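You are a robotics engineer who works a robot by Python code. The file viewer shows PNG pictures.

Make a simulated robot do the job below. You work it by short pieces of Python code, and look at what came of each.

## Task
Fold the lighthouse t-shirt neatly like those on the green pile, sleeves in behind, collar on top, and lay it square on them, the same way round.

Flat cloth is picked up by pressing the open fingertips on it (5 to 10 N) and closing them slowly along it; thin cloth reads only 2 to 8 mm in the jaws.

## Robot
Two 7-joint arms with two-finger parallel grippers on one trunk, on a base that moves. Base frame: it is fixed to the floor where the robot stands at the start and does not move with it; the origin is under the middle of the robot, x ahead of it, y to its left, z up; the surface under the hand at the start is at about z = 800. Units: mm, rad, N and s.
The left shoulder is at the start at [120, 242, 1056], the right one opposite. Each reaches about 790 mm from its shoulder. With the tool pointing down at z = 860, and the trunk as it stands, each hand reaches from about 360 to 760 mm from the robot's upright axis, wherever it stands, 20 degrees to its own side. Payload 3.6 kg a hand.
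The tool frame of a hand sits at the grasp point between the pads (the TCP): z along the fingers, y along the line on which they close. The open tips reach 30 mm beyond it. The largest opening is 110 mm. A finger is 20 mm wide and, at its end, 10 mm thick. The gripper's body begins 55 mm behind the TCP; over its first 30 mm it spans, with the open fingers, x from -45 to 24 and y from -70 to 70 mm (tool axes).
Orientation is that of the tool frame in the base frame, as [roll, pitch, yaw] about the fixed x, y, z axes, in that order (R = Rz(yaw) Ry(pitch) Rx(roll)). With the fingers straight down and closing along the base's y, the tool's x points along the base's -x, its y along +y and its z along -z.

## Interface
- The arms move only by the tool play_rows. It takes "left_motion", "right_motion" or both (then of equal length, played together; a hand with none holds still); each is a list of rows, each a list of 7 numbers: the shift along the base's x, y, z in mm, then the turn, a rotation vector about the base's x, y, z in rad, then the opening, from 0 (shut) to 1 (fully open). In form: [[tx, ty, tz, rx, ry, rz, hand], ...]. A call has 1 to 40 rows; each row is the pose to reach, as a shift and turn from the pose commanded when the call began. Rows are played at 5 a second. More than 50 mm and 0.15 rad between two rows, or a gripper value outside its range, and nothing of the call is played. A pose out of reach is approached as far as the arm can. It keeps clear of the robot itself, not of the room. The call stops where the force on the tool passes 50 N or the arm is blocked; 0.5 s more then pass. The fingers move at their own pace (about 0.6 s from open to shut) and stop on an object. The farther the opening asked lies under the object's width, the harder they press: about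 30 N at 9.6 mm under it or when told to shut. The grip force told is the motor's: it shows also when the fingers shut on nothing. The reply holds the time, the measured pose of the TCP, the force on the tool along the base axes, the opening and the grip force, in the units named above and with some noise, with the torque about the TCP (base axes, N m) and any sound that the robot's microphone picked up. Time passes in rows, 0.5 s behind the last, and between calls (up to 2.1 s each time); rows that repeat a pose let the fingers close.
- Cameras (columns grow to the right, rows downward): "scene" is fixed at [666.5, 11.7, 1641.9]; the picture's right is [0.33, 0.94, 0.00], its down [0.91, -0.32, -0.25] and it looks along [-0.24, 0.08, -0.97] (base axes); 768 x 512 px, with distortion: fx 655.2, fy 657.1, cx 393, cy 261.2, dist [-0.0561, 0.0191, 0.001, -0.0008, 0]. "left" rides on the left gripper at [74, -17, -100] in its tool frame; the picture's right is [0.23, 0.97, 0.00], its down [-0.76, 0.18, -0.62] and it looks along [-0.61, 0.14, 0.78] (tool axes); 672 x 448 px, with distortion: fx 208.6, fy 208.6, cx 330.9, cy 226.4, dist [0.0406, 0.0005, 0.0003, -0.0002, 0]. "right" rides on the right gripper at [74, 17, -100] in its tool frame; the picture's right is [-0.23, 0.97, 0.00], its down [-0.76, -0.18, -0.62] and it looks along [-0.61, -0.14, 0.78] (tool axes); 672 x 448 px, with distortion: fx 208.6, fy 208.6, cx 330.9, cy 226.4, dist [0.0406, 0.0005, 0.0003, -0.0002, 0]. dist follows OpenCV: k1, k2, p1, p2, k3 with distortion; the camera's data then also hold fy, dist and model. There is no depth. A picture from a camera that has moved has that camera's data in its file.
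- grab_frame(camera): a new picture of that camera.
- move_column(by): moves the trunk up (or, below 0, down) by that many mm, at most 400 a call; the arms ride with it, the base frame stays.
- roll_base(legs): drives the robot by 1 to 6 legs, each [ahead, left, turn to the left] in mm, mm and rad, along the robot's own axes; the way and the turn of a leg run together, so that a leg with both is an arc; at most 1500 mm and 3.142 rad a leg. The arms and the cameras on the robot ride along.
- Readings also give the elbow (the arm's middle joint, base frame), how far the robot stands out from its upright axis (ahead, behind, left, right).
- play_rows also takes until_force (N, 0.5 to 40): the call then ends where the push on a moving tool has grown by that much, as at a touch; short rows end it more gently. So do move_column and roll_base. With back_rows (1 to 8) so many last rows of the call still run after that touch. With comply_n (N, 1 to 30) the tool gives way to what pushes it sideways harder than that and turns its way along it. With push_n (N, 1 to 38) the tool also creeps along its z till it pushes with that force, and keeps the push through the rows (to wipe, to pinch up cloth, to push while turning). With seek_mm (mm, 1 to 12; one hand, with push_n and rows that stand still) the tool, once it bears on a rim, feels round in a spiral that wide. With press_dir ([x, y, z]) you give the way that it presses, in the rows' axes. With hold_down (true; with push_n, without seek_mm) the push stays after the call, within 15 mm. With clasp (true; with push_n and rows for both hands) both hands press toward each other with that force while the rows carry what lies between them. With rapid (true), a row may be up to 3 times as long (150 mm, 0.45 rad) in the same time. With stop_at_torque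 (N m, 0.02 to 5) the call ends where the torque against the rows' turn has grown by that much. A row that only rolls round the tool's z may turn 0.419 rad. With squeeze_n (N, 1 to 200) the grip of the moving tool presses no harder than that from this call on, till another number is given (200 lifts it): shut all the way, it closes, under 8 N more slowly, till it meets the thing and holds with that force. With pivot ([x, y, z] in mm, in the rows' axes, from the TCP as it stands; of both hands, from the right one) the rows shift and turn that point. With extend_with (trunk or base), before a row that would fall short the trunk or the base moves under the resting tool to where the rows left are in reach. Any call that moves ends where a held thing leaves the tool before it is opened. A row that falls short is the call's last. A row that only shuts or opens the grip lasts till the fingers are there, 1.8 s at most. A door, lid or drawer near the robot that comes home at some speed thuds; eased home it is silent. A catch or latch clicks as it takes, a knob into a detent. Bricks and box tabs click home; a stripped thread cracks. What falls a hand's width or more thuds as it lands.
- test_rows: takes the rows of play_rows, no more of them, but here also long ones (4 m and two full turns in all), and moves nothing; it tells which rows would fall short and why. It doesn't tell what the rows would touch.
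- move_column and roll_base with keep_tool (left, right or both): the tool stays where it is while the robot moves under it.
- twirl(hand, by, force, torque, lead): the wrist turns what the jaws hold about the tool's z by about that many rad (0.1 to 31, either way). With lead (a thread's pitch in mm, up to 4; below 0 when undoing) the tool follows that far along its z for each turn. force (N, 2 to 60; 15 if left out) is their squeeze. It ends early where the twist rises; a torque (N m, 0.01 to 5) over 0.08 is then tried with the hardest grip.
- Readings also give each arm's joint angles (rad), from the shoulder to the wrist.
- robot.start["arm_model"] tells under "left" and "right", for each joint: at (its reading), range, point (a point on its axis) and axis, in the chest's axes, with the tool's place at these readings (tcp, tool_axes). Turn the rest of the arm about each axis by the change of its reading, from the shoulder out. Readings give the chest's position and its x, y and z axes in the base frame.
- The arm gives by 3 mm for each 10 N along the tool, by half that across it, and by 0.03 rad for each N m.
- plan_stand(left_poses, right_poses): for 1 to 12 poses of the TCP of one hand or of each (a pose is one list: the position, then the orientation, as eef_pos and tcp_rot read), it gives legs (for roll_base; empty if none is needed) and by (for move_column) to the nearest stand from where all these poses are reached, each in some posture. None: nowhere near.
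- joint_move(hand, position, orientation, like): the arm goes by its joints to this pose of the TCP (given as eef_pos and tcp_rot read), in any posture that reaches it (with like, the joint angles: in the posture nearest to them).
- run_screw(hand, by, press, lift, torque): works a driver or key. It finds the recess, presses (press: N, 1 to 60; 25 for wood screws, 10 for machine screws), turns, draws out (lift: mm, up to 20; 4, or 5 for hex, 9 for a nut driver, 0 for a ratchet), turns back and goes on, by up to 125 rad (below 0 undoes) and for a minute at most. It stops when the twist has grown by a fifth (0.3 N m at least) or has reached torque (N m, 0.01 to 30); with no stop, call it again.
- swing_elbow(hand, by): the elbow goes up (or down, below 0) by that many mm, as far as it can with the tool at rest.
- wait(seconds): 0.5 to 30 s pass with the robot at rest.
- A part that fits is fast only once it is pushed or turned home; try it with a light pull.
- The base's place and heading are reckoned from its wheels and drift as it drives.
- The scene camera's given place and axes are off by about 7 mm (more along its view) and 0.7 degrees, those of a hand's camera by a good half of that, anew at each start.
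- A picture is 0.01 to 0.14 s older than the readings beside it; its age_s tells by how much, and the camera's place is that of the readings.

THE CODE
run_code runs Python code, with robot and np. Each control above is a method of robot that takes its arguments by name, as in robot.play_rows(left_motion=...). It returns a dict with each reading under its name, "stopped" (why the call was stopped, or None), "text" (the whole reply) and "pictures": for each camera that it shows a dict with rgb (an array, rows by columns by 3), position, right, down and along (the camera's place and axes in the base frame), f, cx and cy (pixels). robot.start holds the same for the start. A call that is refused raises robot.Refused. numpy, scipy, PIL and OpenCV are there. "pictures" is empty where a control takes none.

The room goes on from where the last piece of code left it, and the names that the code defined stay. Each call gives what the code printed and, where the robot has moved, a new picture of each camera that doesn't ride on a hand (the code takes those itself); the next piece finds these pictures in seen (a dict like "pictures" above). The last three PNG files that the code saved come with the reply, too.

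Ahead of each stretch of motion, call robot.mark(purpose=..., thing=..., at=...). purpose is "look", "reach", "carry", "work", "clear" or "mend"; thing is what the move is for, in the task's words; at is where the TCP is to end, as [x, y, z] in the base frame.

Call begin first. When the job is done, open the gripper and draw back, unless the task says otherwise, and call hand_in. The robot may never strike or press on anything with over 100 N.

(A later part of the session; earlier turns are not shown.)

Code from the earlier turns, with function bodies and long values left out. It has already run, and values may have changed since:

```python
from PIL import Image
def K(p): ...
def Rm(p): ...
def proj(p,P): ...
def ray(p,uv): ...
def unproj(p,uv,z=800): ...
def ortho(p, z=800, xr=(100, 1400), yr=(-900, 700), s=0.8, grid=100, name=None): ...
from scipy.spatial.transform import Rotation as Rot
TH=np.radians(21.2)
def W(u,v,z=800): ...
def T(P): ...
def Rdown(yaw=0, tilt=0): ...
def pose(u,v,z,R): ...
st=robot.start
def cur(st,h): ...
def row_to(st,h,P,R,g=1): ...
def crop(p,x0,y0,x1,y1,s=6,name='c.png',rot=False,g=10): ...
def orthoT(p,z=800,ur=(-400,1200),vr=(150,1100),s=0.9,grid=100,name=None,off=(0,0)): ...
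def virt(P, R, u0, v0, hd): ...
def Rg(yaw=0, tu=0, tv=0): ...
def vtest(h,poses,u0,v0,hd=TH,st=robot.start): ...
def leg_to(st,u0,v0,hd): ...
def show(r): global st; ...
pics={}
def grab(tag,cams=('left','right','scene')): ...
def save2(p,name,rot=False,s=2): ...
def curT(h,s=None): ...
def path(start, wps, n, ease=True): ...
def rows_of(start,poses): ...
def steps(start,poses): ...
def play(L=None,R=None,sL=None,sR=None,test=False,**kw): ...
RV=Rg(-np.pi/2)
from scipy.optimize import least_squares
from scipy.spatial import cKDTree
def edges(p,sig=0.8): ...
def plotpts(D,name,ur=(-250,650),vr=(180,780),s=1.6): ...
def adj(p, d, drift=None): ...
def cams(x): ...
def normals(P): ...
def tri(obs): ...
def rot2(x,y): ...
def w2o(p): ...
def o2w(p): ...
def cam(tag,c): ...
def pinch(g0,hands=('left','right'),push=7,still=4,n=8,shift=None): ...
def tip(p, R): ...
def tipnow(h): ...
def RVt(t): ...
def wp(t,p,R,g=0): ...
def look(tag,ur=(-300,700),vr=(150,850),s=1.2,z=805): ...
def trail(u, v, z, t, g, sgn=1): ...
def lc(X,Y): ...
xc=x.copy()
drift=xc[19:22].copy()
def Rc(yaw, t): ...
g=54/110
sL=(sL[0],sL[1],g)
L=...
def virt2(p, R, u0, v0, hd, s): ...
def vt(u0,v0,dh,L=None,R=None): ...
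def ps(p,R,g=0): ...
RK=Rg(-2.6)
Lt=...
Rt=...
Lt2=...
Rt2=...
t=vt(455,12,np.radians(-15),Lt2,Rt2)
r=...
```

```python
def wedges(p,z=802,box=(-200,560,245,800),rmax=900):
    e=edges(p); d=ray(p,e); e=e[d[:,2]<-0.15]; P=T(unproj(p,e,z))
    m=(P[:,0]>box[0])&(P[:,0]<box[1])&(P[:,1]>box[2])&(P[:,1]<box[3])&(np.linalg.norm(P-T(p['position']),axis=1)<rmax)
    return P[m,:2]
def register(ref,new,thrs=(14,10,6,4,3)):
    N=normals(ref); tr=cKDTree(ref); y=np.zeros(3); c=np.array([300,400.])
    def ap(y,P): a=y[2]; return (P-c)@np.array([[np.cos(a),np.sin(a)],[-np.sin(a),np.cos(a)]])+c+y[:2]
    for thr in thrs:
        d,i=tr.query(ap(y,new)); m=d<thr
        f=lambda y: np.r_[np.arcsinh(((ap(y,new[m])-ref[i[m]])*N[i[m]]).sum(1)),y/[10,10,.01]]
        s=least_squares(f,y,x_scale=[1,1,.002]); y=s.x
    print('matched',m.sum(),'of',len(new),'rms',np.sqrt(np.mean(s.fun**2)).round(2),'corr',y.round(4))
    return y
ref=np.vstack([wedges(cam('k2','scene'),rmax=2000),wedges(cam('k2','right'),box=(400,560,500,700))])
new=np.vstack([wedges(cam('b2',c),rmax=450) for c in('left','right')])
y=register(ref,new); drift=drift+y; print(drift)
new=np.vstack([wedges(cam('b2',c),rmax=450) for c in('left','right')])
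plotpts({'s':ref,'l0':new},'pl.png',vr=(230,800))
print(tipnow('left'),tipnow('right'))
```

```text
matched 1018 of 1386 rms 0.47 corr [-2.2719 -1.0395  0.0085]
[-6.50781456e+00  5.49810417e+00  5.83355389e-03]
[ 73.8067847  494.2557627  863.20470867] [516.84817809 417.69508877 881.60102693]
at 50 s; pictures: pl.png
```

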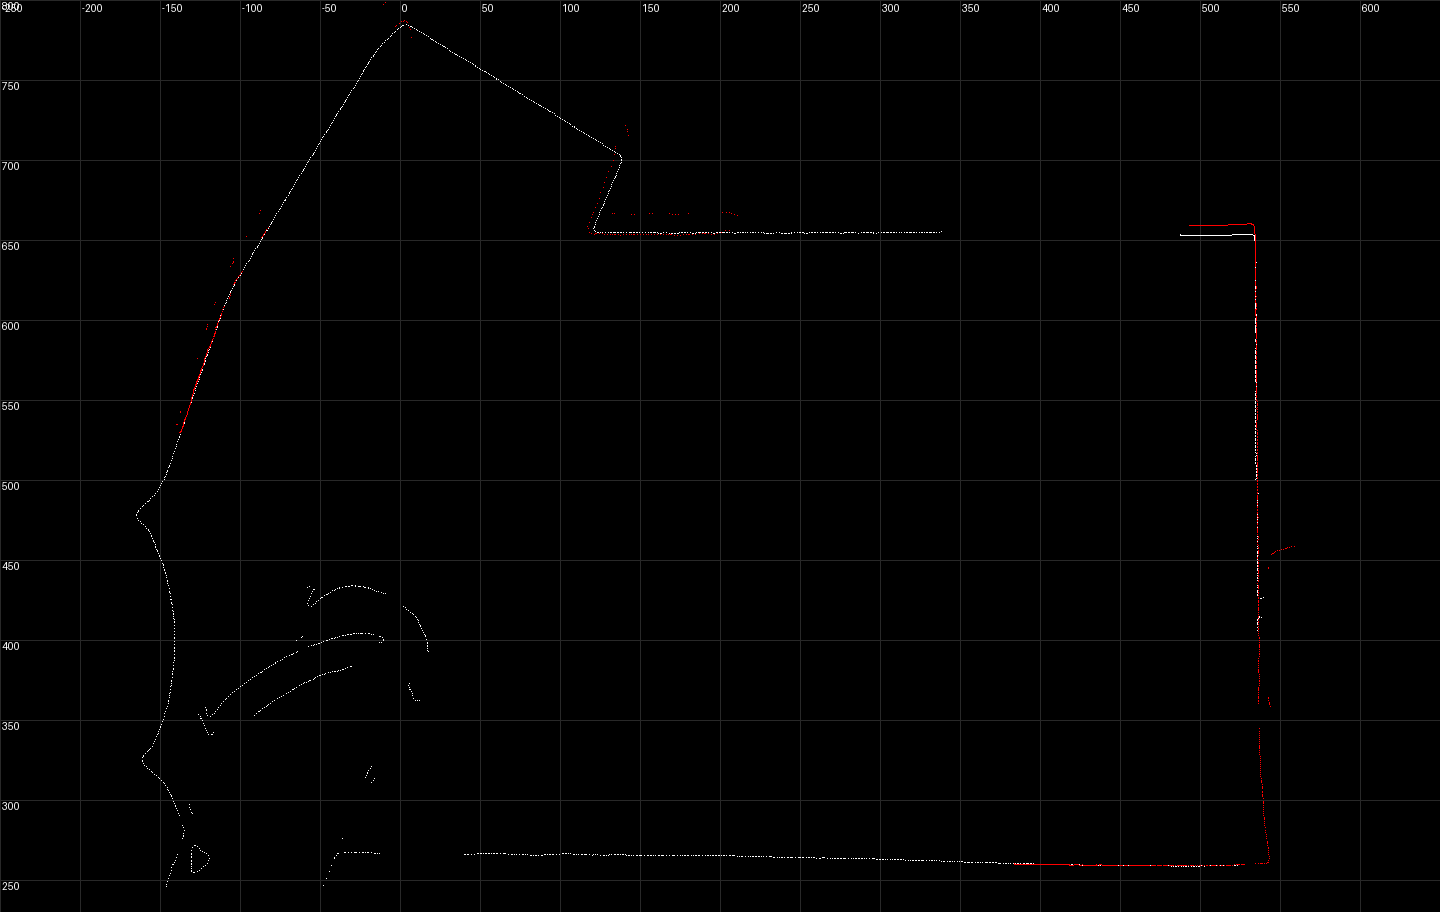

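```python
drift[1]-=5
g0=48/110
sL=curT('left'); sR=curT('right')
L=path(sL,[wp(.6,(40,660,872),Rg(-1.25,.08),g0),wp(1,(20,735,845),RV,g0)],11)
R=path(sR,[wp(.6,(517,555,875),RV,g0),wp(1,(517,619,845),RV,g0)],11)
r=play(L,R,sL,sR)
if r:
    look('pre2')
    new=np.vstack([wedges(cam('pre2',c),rmax=330,box=(-200,560,500,800)) for c in('left','right')])
    y=register(ref,new); drift=drift+y; print(drift)
    new=np.vstack([wedges(cam('pre2',c),rmax=330,box=(-200,560,500,800)) for c in('left','right')])
    plotpts({'s':ref,'l0':new},'top.png',vr=(430,820))
    print(tipnow('left'),tipnow('right'))
```

```text
L steps (np.float64(32.0), 0.132)
R steps (np.float64(25.5), 0.002)
test: every row is in reach
t 52.2 stopped None base uv [464.2   6.8] hd -15.2 chest [ 487.  102. 1065.]
left [ 30.3 735.3 877.5] F [ 0.2  0.2 -0.1] w 48.6 gf 0.0 q [1.89, 0.876, -1.66, 0.464, 2.253, -1.906, -1.107]
right [525.  615.1 873.2] F [ 0.3  0.2 -0.8] w 48.4 gf 0.1 q [1.911, -0.339, -1.731, 0.571, -1.97, 1.845, -1.511]
["left joints allow a turn about the tool's z of: [1.92, -4.189]", "right joints allow a turn about the tool's z of: [4.712, -1.396]"]
tips [ 22.  734.2 847.5] [517.2 616.8 843.2]
matched 604 of 750 rms 0.7 corr [-1.7111 -1.3171 -0.0067]
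[-8.21892696e+00 -8.19005971e-01 -8.31994527e-04]
[ 22.49833807 734.70963513 847.50054527] [516.88823232 614.00505252 843.20011583]
at 52 s; pictures: scene, l.png, r.png, top.png
```

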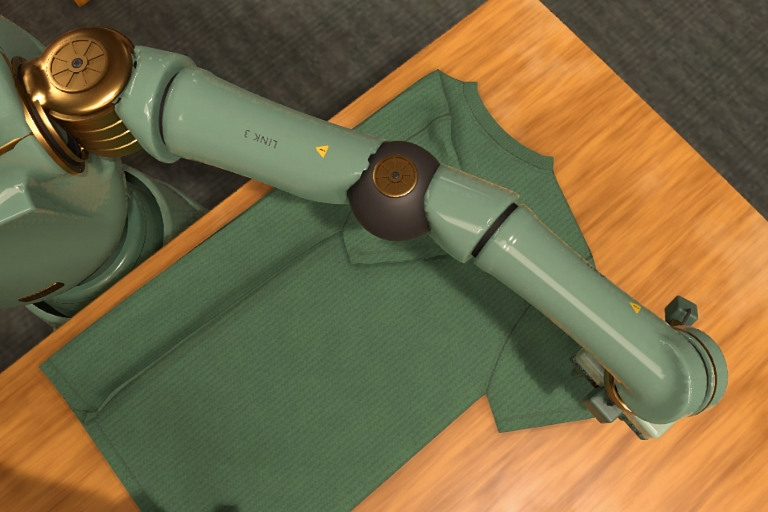

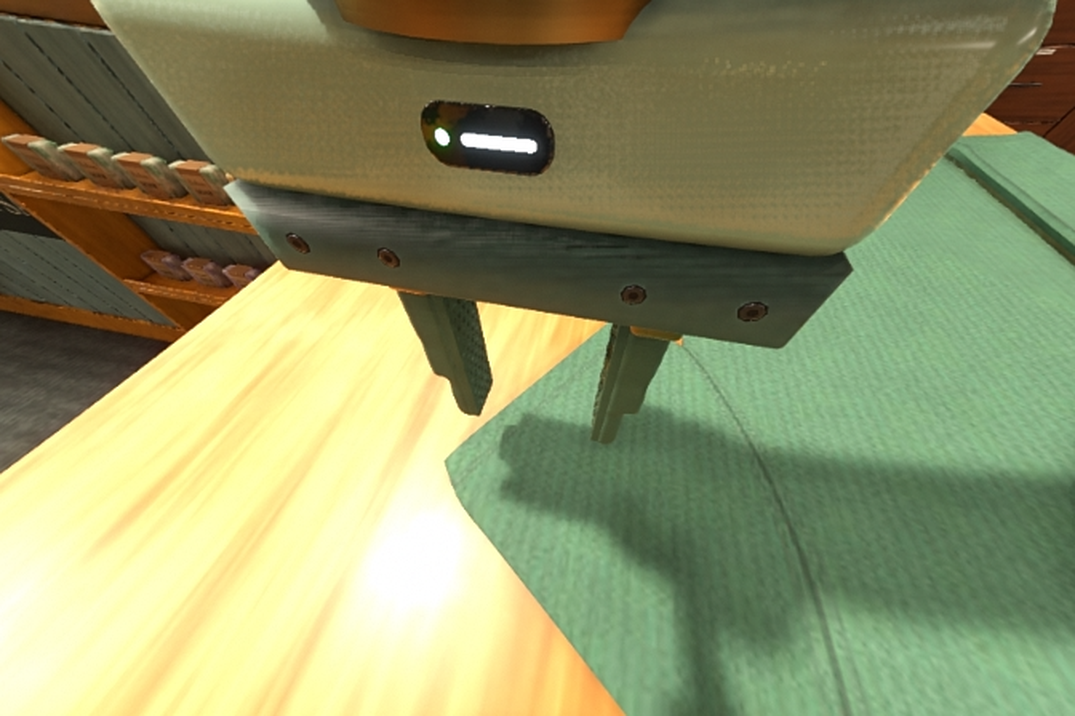

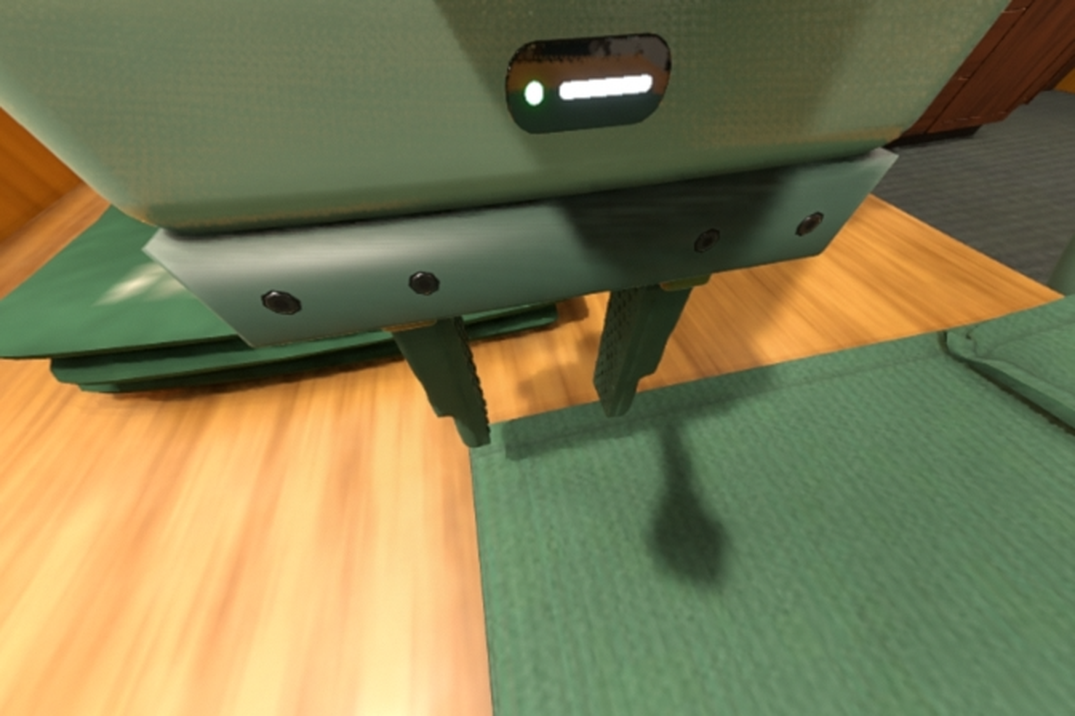

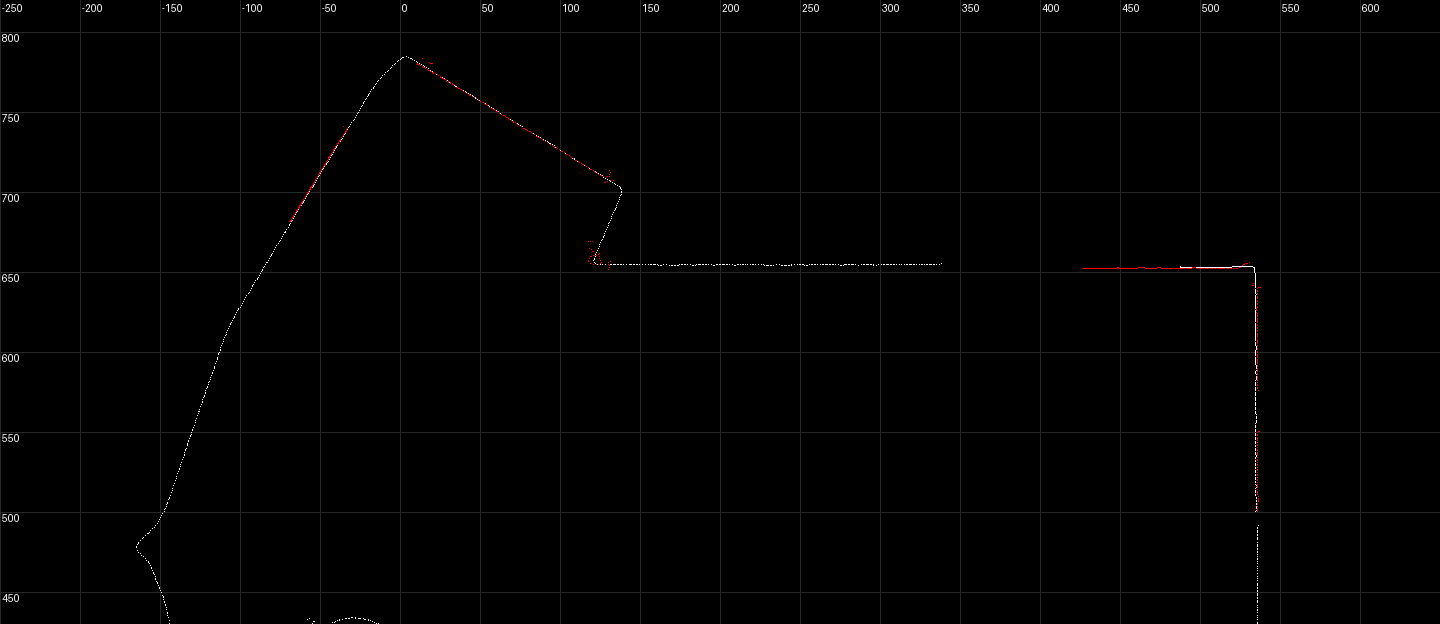

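```python
sL=curT('left'); sR=curT('right'); sL=(sL[0],sL[1],g0); sR=(sR[0],sR[1],g0)
L=path(sL,[wp(.6,(20,737,820),RV,g0),wp(1,(20,737,806),RV,g0)],4)
R=path(sR,[wp(.6,(518,619,820),RV,g0),wp(1,(518,619,806),RV,g0)],4)
r=play(L,R,sL,sR)
if r:
    print(tipnow('left'),tipnow('right'))
    robot.mark(purpose='work',thing='lighthouse t-shirt, pinch far cuff and hem corner',at=W(*tip((20,737,803),RV)).tolist())
    r=pinch(g0,still=2)
    look('g2')
```

```text
L steps (np.float64(13.6), 0.003)
R steps (np.float64(11.8), 0.002)
test: every row is in reach
t 53.3 stopped None base uv [464.2   6.8] hd -15.2 chest [ 487.  102. 1065.]
left [ 25.8 736.4 835.1] F [ 0.6 -0.4  0.1] w 48.6 gf 0.1 q [1.791, 0.833, -1.634, 0.37, 2.215, -1.799, -1.213]
right [525.8 622.  835.6] F [-0.2 -0.   0.4] w 48.4 gf 0.1 q [1.831, -0.379, -1.752, 0.471, -1.979, 1.78, -1.536]
["left joints allow a turn about the tool's z of: [1.745, -4.189]", "right joints allow a turn about the tool's z of: [4.538, -1.396]"]
[ 17.72356513 735.85265363 805.10014027] [517.79203274 620.92552565 805.60002027]
t 67.1 stopped None base uv [464.2   6.8] hd -15.2 chest [ 488.  102. 1066.]
left [ 26.7 736.2 832.6] F [1.1 0.3 7.1] w 3.2 gf 30.1 q [1.777, 0.787, -1.609, 0.271, 2.211, -1.805, -1.265]
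right [525.7 619.  831.6] F [-1.7 -0.2  7.5] w 7.1 gf 4.3 q [1.822, -0.379, -1.754, 0.471, -1.977, 1.768, -1.536]
["left joints allow a turn about the tool's z of: [1.745, -4.363]", "right joints allow a turn about the tool's z of: [4.538, -1.396]"]
tips [ 18.9 735.6 802.6] [517.7 618.1 801.6]
at 67 s; pictures: scene, l.png, r.png, top.png
```

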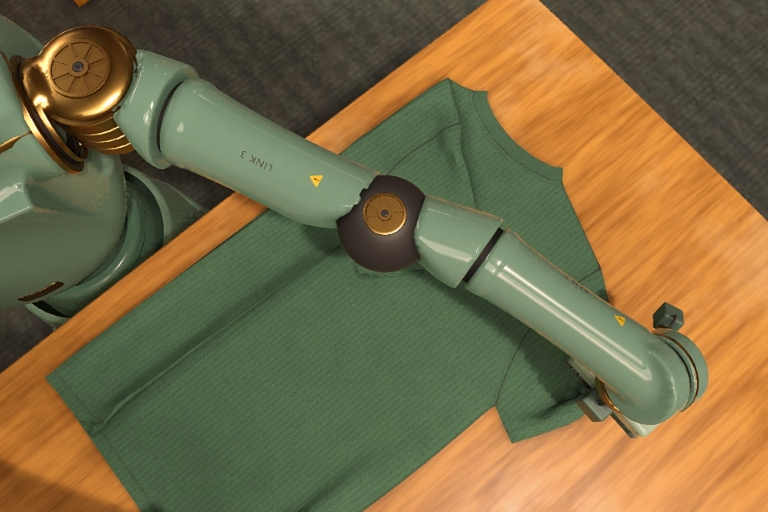

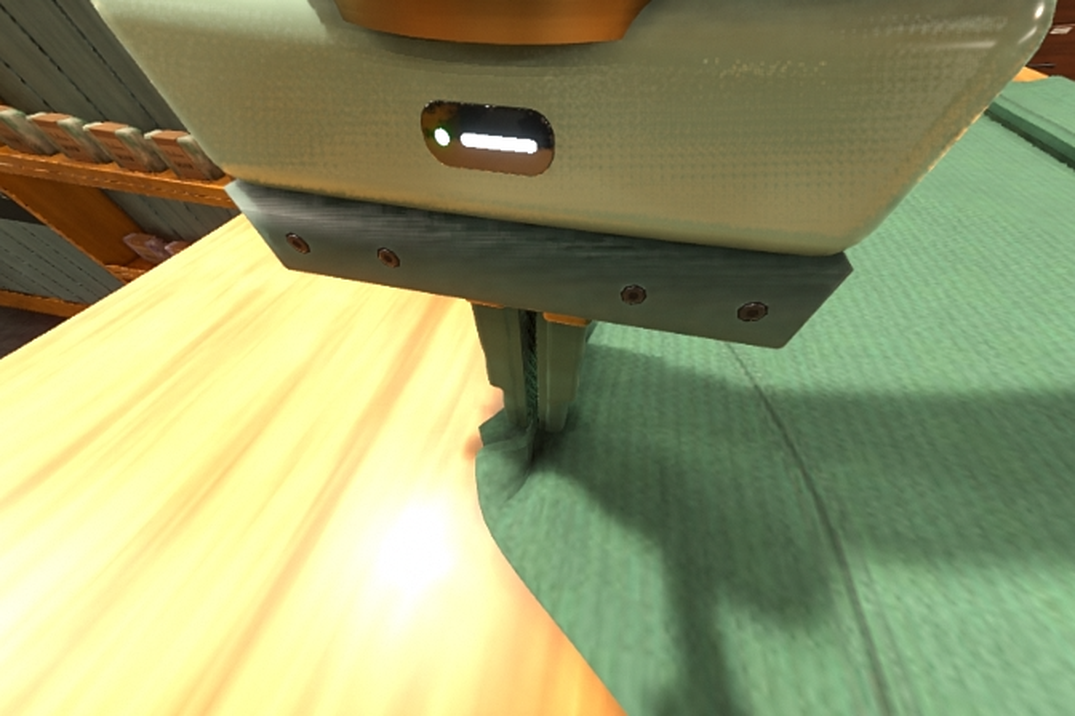

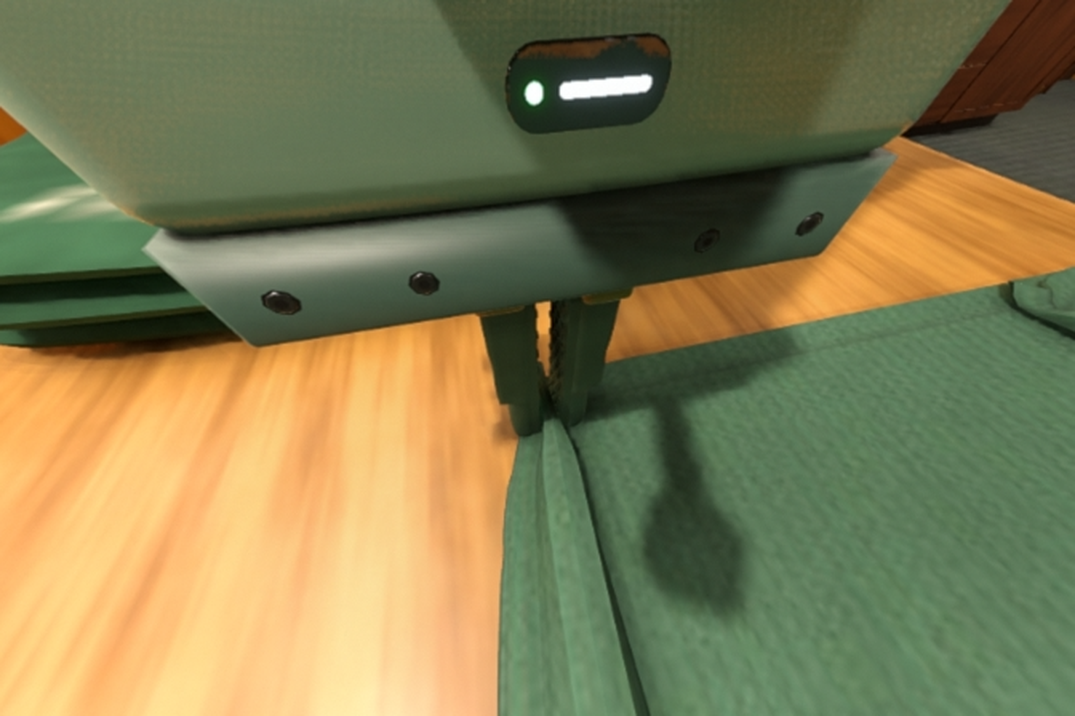

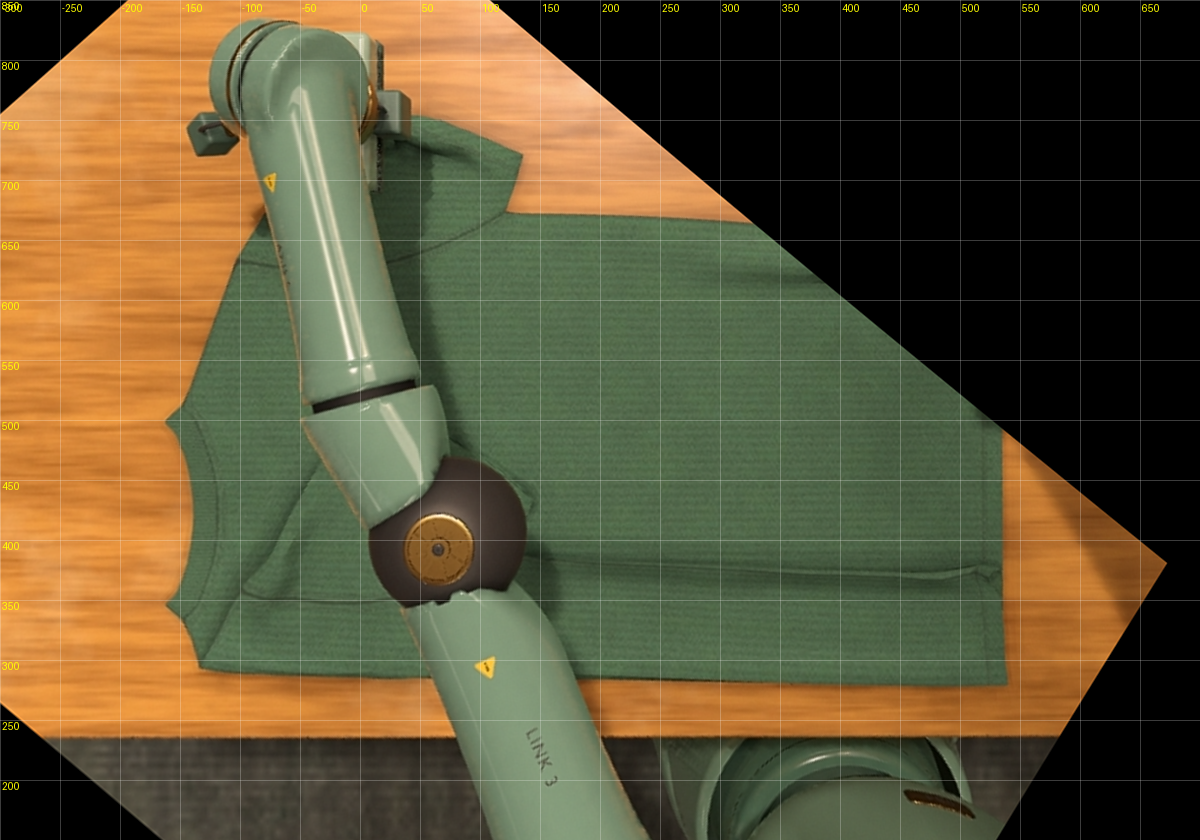

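```python
sL=curT('left'); sR=curT('right'); sL=(sL[0]-[0,0,2],sL[1],0); sR=(sR[0]-[0,0,2],sR[1],0)
for k in (0.6,0.45,0.3,0.15,0.0):
    L=[(sL[0]+[0,0,3],sL[1],0)]; L+=path(L[0],[wp(.1,(19,728,845),RVt(.08)),wp(.28,(20,680,920),RVt(.25)),wp(.53,(20,564,962),RVt(.2+.5*k)),wp(.78,(20,458,908),RVt(.1+.8*k)),wp(1,(20,414,826),RVt(k))],22)
    R=[(sR[0]+[0,0,3],sR[1],0)]; R+=path(R[0],[wp(.1,(518,616,818),RVt(.05)),wp(.28,(518,600,846),RVt(.2)),wp(.53,(518,563,864),RVt(.45)),wp(.78,(518,528,850),RVt(.6)),wp(1,(518,511,826),RVt(.65))],22)
    t=play(L,R,sL,sR,test=True)
    if 'every' in t: break
print(k); kL=k
if 'every' in t:
    robot.mark(purpose='work',thing='lighthouse t-shirt, fold the far side and sleeve in',at=W(*L[-1][0]).tolist())
    r=play(L,R,sL,sR)
    if r: look('f4')
```

```text
L steps (np.float64(32.0), 0.058)
R steps (np.float64(11.5), 0.058)
test: every row is in reach
0.6
L steps (np.float64(32.0), 0.058)
R steps (np.float64(11.5), 0.058)
test: every row is in reach
t 72.2 stopped None base uv [464.2   6.8] hd -15.2 chest [ 487.  105. 1063.]
left [ 27.2 397.2 849.6] F [ 1.1 -0.1  0.2] w 3.4 gf 30.2 q [2.018, 2.559, -1.81, 2.452, 1.569, -1.168, -1.049]
right [526.5 495.4 850.3] F [ 0.  -0.4 -0.8] w 3.6 gf 29.8 q [2.04, 0.058, -1.909, 1.965, -2.646, 1.539, -0.197]
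["left joints allow a turn about the tool's z of: [1.92, -4.014]", "right joints allow a turn about the tool's z of: [3.316, -3.665]"]
tips [ 18.8 413.5 824.8] [518.2 512.5 826.3]
at 72 s; pictures: scene, l.png, r.png, top.png
```

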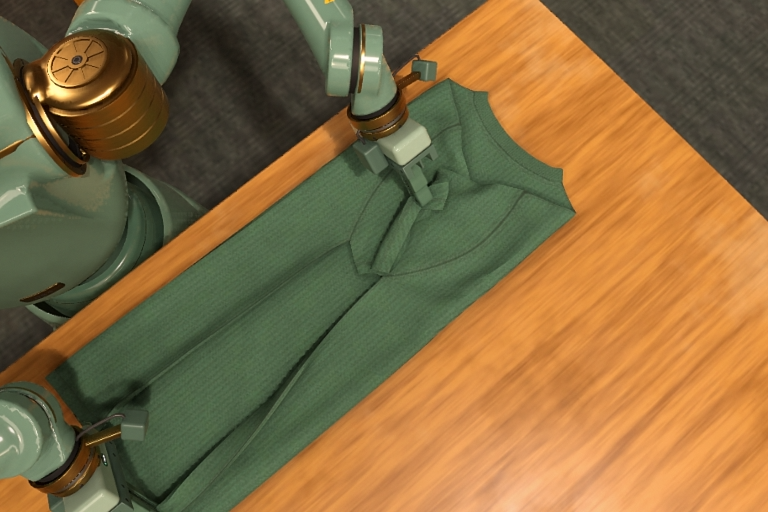

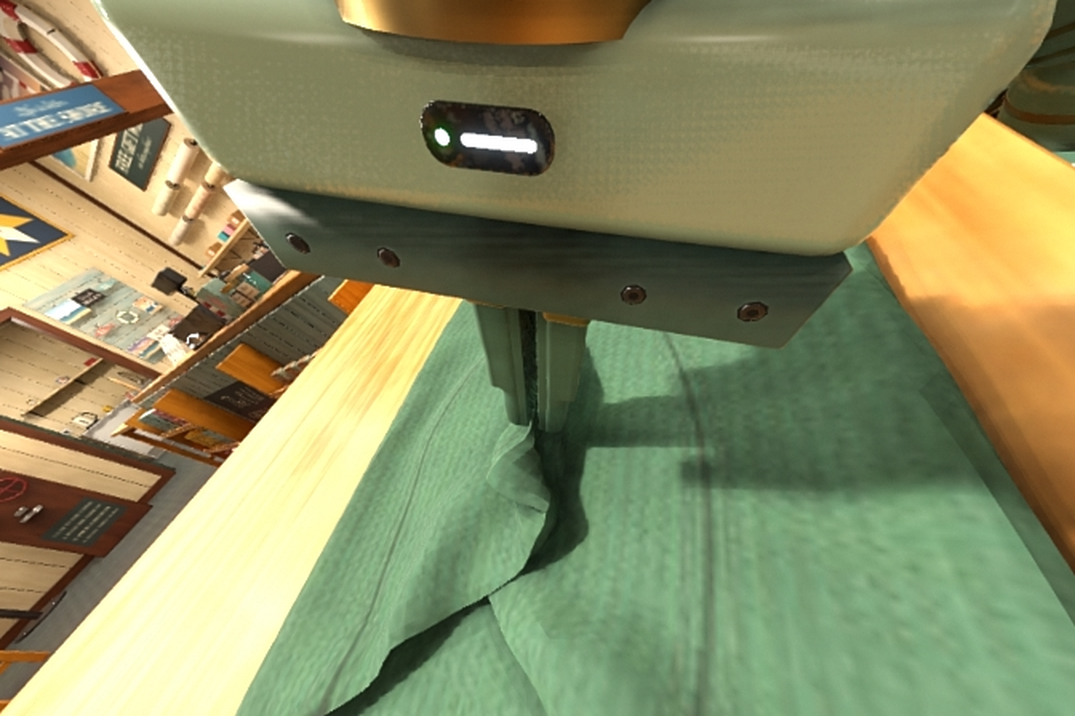

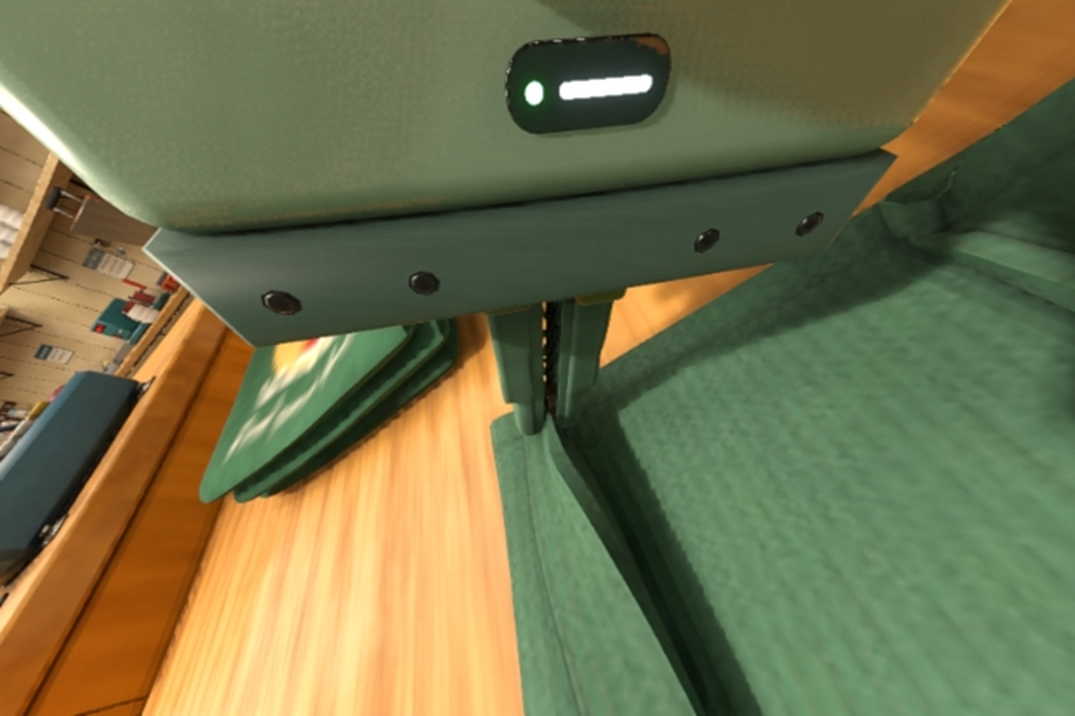

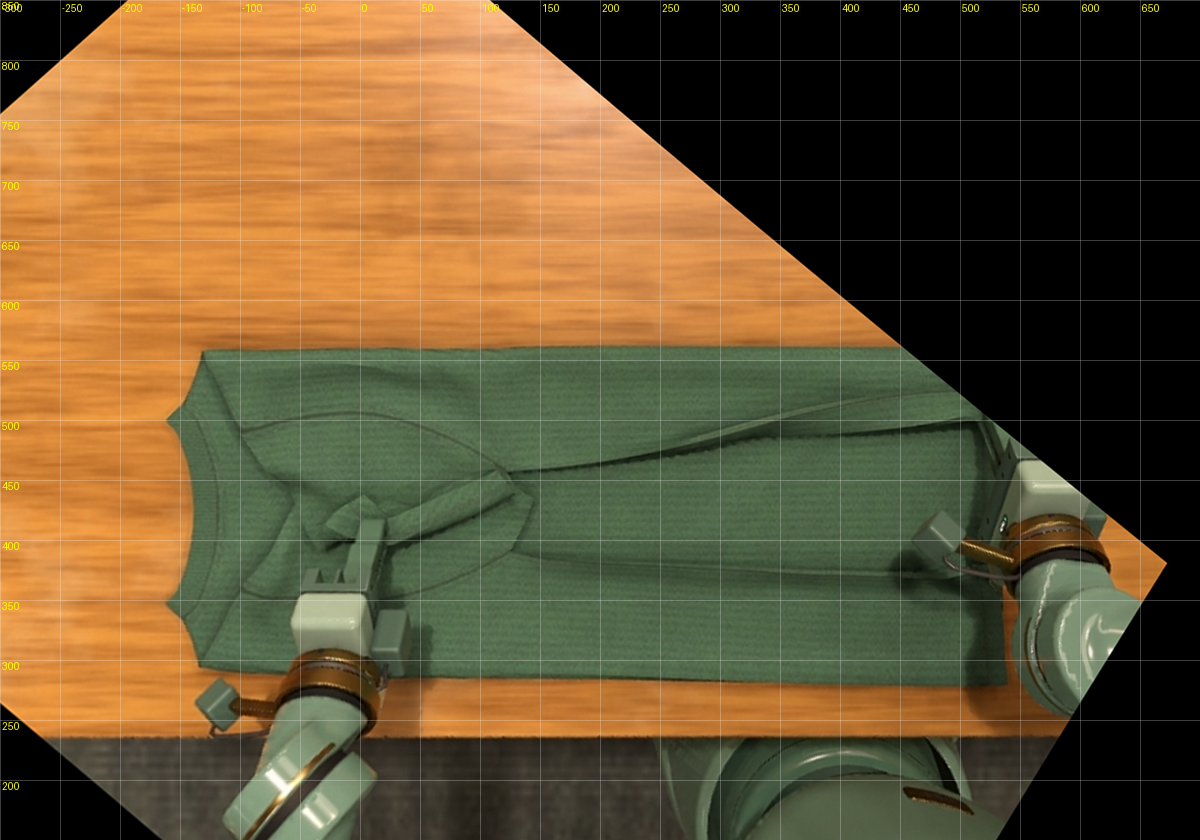

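```python
sL=curT('left'); sR=curT('right'); sL=(sL[0],sL[1],0); sR=(sR[0],sR[1],0)
g=54/110; gr=.4
def trl(u,v,z,t,g): return trail(u,v,z,t,g,-1)
L=path(sL,[wp(.1,(19,411,822),RVt(.55),0),wp(.3,(20,400,834),RVt(.45),g),wp(.5,(24,405,860),Rg(-1.75,.25),g),wp(1,(42,452,850),Rg(-2.6),g)],20,ease=False)
R=path(sR,[wp(.1,(518,506,820),RVt(.55),0),wp(.35,trl(517,523,822,.1,gr),RVt(.1),gr),wp(.48,trl(517,508,812.5,0,gr),RV,gr),wp(.66,trl(517,478,810,0,gr),RV,gr),wp(.82,trl(517,450,813,0,gr),RV,gr),wp(1,trl(517,440,865,0,gr),RV,gr)],20,ease=False)
robot.mark(purpose='work',thing='lighthouse t-shirt, lay the far flap down and smooth its edge',at=W(*L[-1][0]).tolist())
r=play(L,R,sL,sR)
if r: look('f5')
```

```text
L steps (np.float64(9.8), 0.088)
R steps (np.float64(20.8), 0.09)
test: every row is in reach
t 77.4 stopped None base uv [464.2   6.8] hd -15.2 chest [ 487.  101. 1065.]
left [ 51.3 451.8 881.1] F [ 0.1  0.6 -0.4] w 53.9 gf 0.0 q [1.536, 1.941, -1.309, 2.138, 2.206, -1.787, -1.574]
right [524.6 415.6 894.5] F [ 0.9 -0.  -0.1] w 44.0 gf 0.0 q [2.063, 0.093, -1.695, 1.838, -1.918, 1.71, -0.632]
["left joints allow a turn about the tool's z of: [1.571, -5.585]", "right joints allow a turn about the tool's z of: [4.189, -2.443]"]
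tips [ 43.2 451.2 851.1] [516.6 414.7 864.5]
at 77 s; pictures: scene, l.png, r.png, top.png
```

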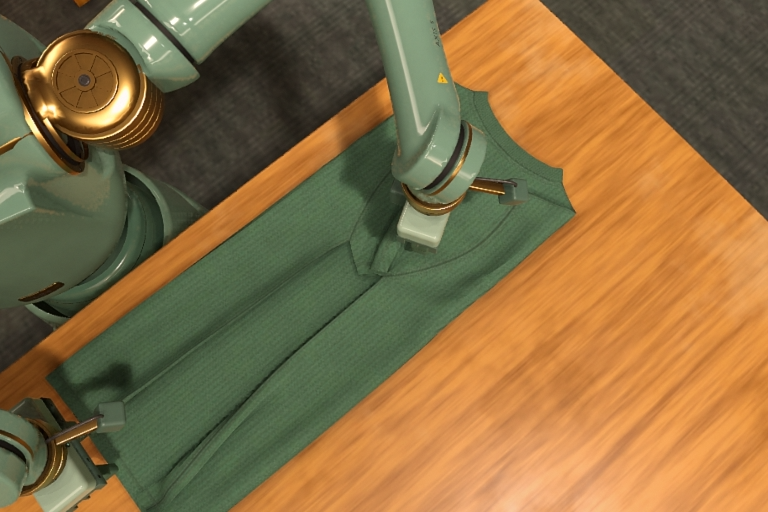

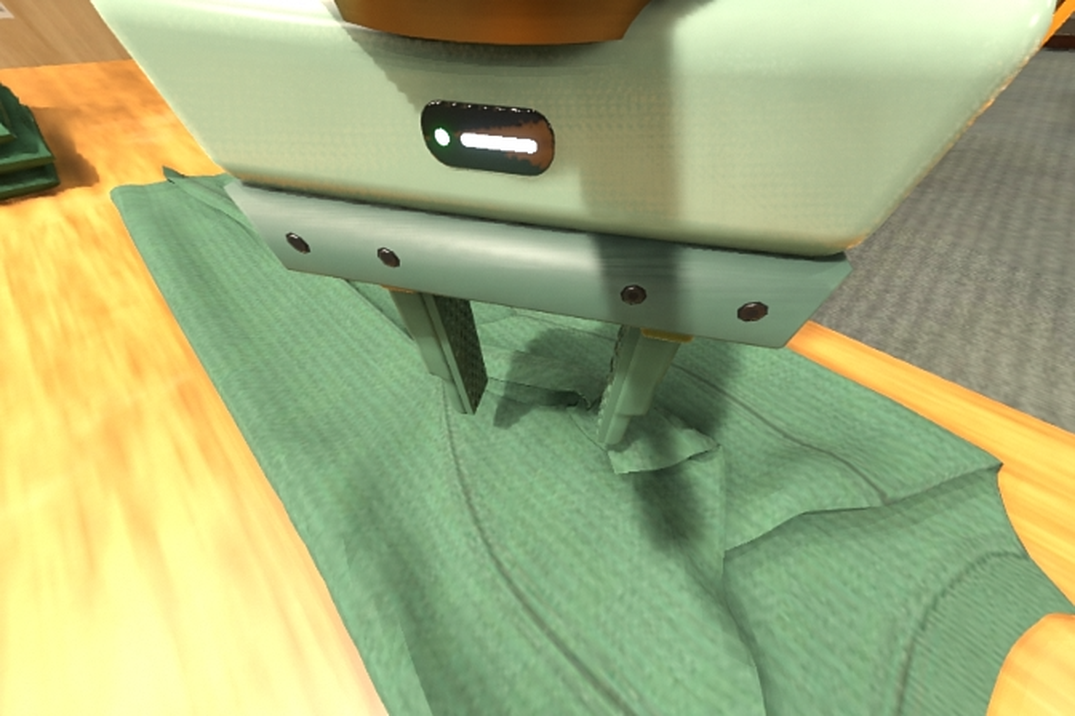

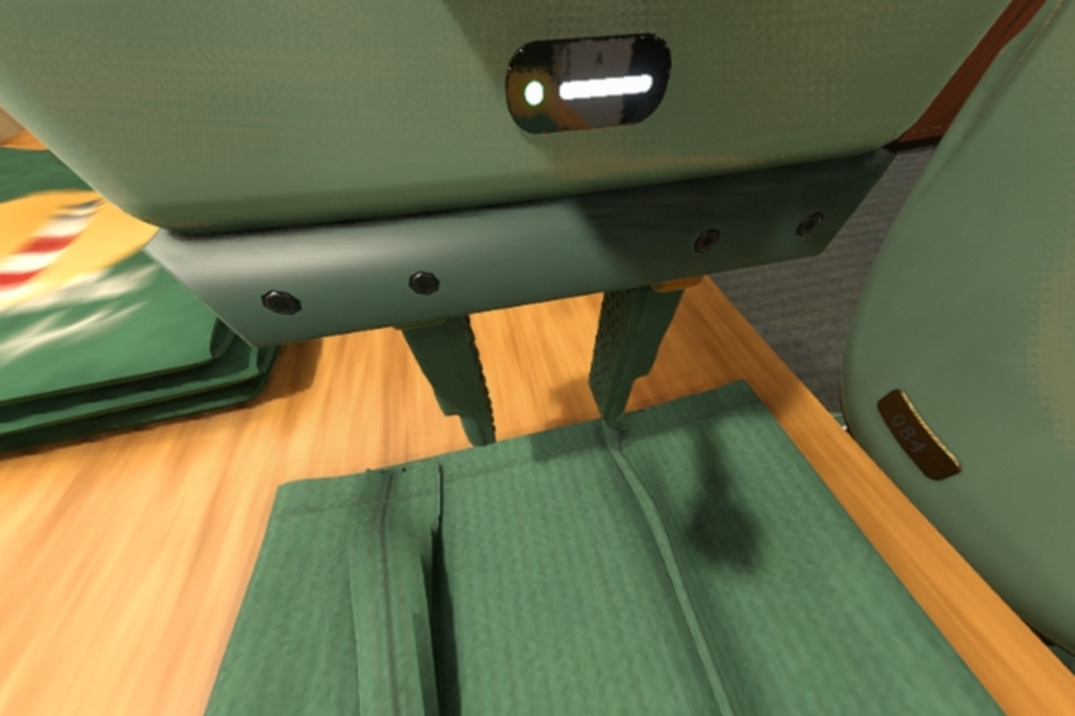

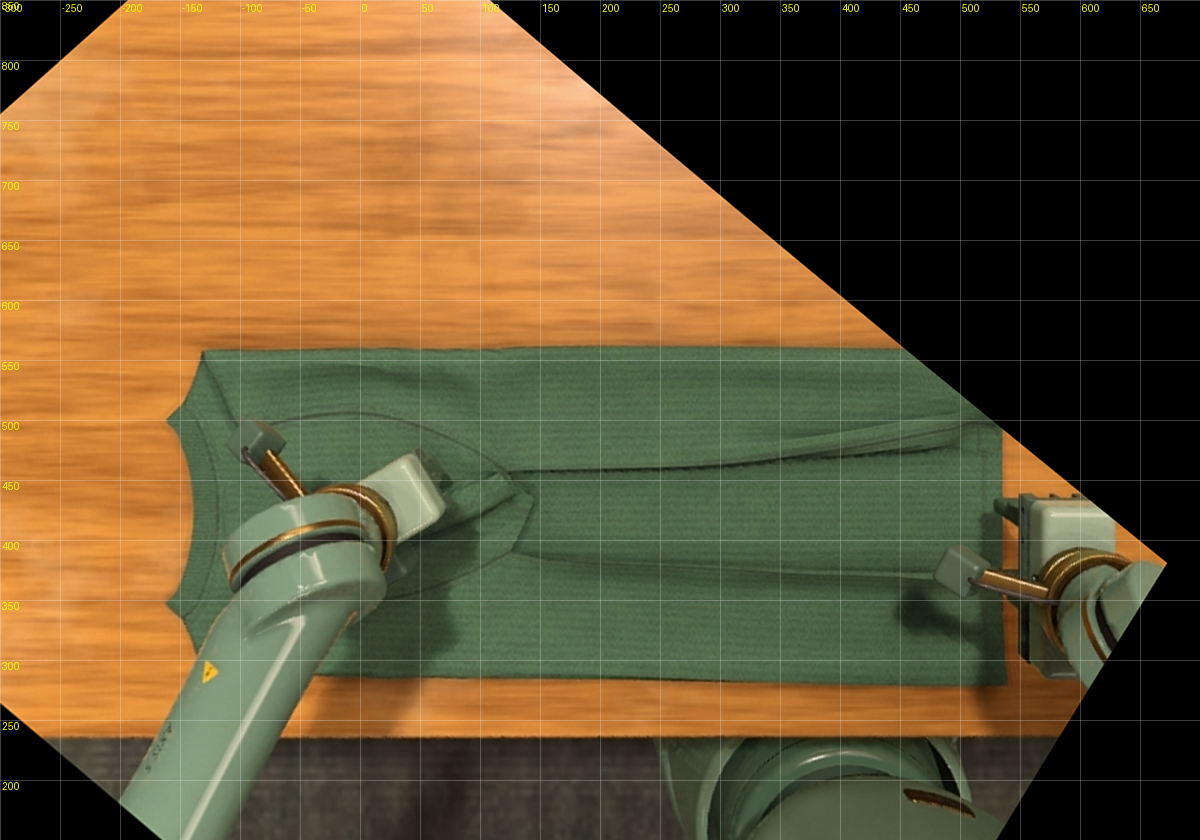

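```python
crop(pics['f5','right'],370,0,550,180,5,'c1.png',rot=True,g=0)
a=orthoT(cam('f5','left'),z=818,ur=(-80,170),vr=(330,530),s=3,grid=20); b=orthoT(cam('f4','scene'),z=818,ur=(-80,170),vr=(330,530),s=3,grid=20)
Image.fromarray(np.hstack([np.array(a),np.array(b)])).save('c2.png')
a=orthoT(cam('f5','right'),z=815,ur=(320,570),vr=(330,590),s=3,grid=20); b=orthoT(cam('f5','scene'),z=815,ur=(320,570),vr=(330,590),s=3,grid=20)
Image.fromarray(np.hstack([np.array(a),np.array(b)])).save('c3.png')
```

```text
at 77 s; pictures: c1.png, c2.png, c3.png
```

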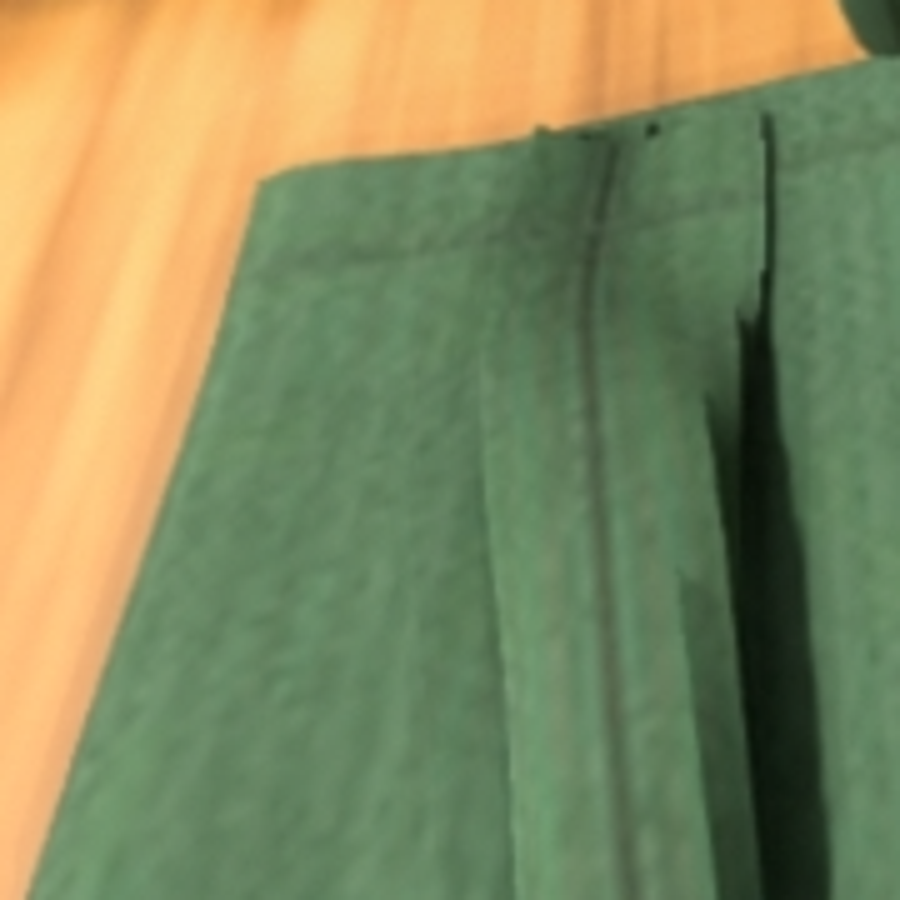

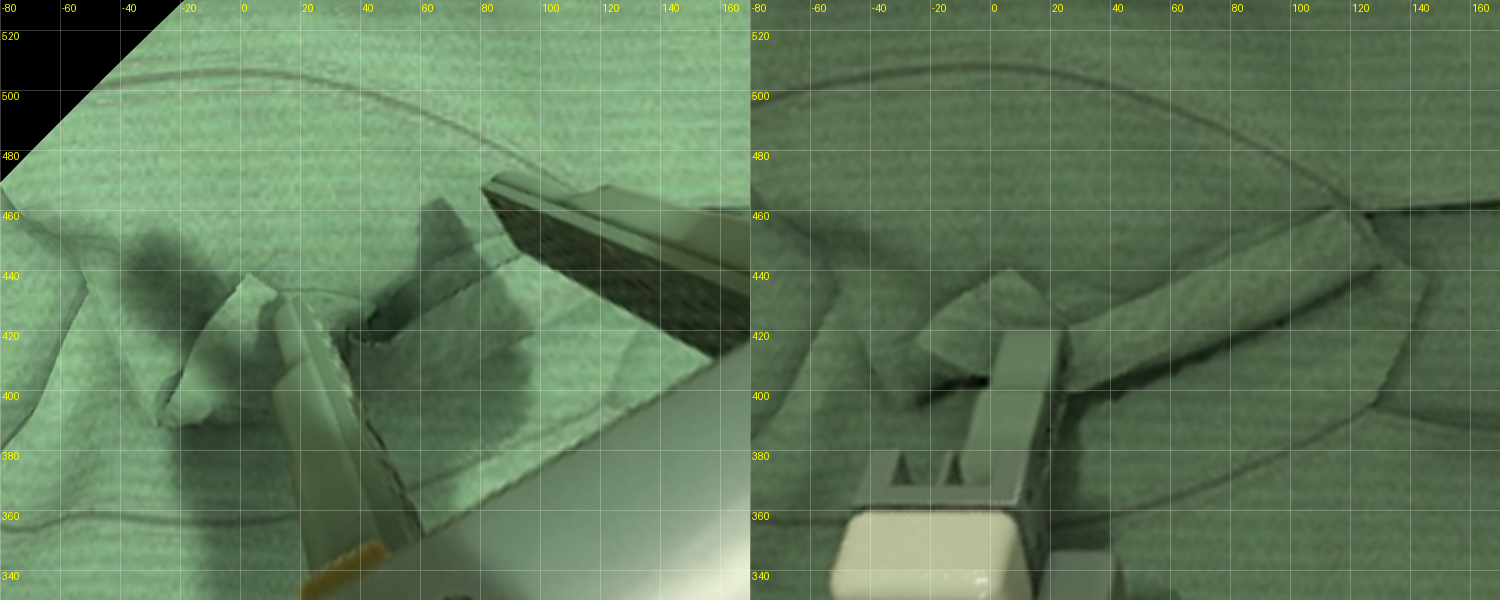

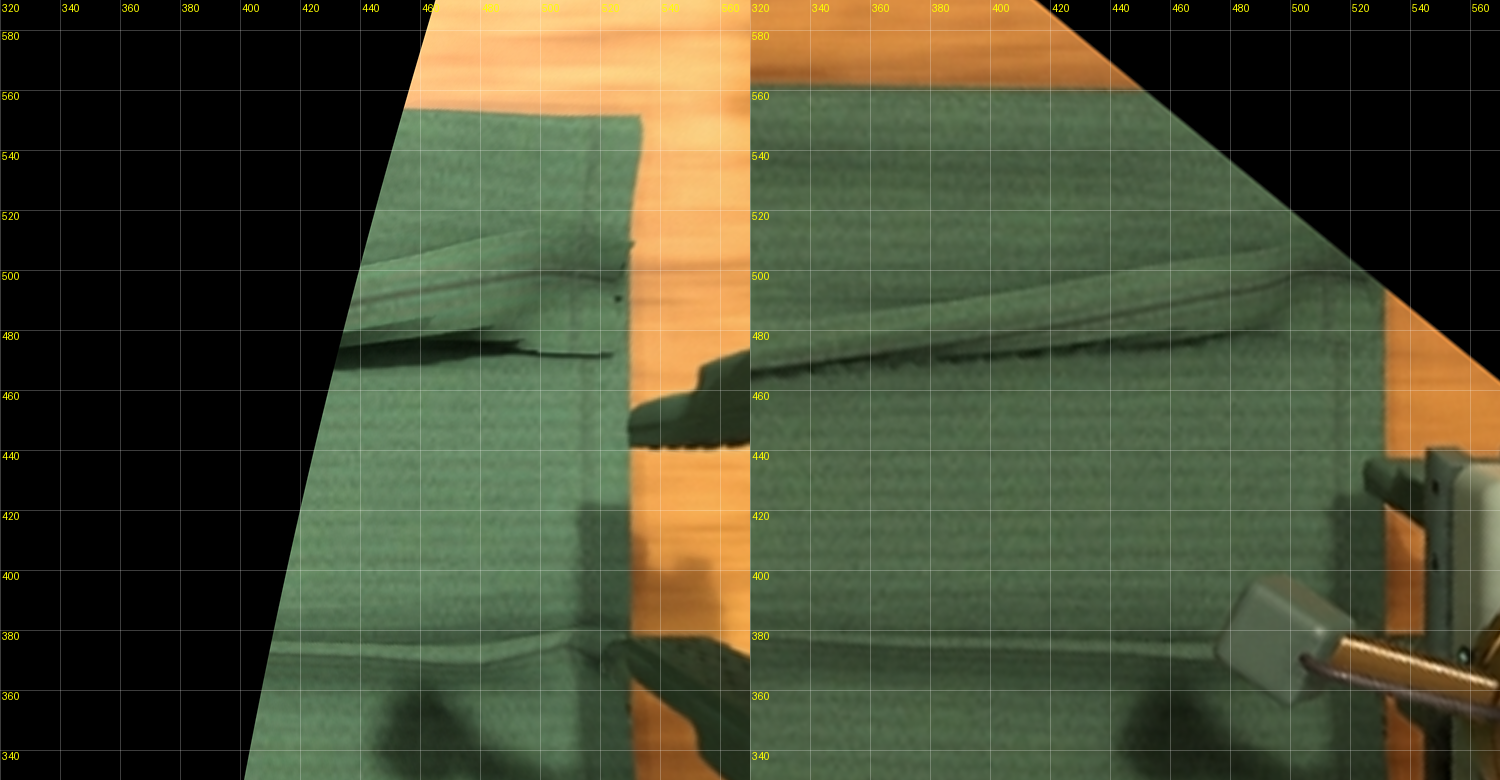

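```python
C=cams(xc)
d1=xc[19:22].copy()
def cam1(tag,c): return adj(pics[tag,c],xc[7:13] if c=='left' else xc[13:19],d1)
V={'l0':C['l0'],'r2':C['r2'],'f3':cam1('f3','right'),'f5':cam('f5','right'),'f4':cam('f4','right'),'k2':cam1('k2','left')}
ims=[np.array(orthoT(V[k],z=845,ur=(540,1020),vr=(520,920),s=1.05,grid=50)) for k in V]
Image.fromarray(np.vstack([np.hstack(ims[:3]),np.hstack(ims[3:])])).save('c1.png')
crop(pics['k2','left'],0,230,160,330,8,'c2.png',g=10)
crop(pics['f4','right'],370,120,560,260,6,'c3.png',g=10)
```

```text
at 77 s; pictures: c1.png, c2.png, c3.png
```

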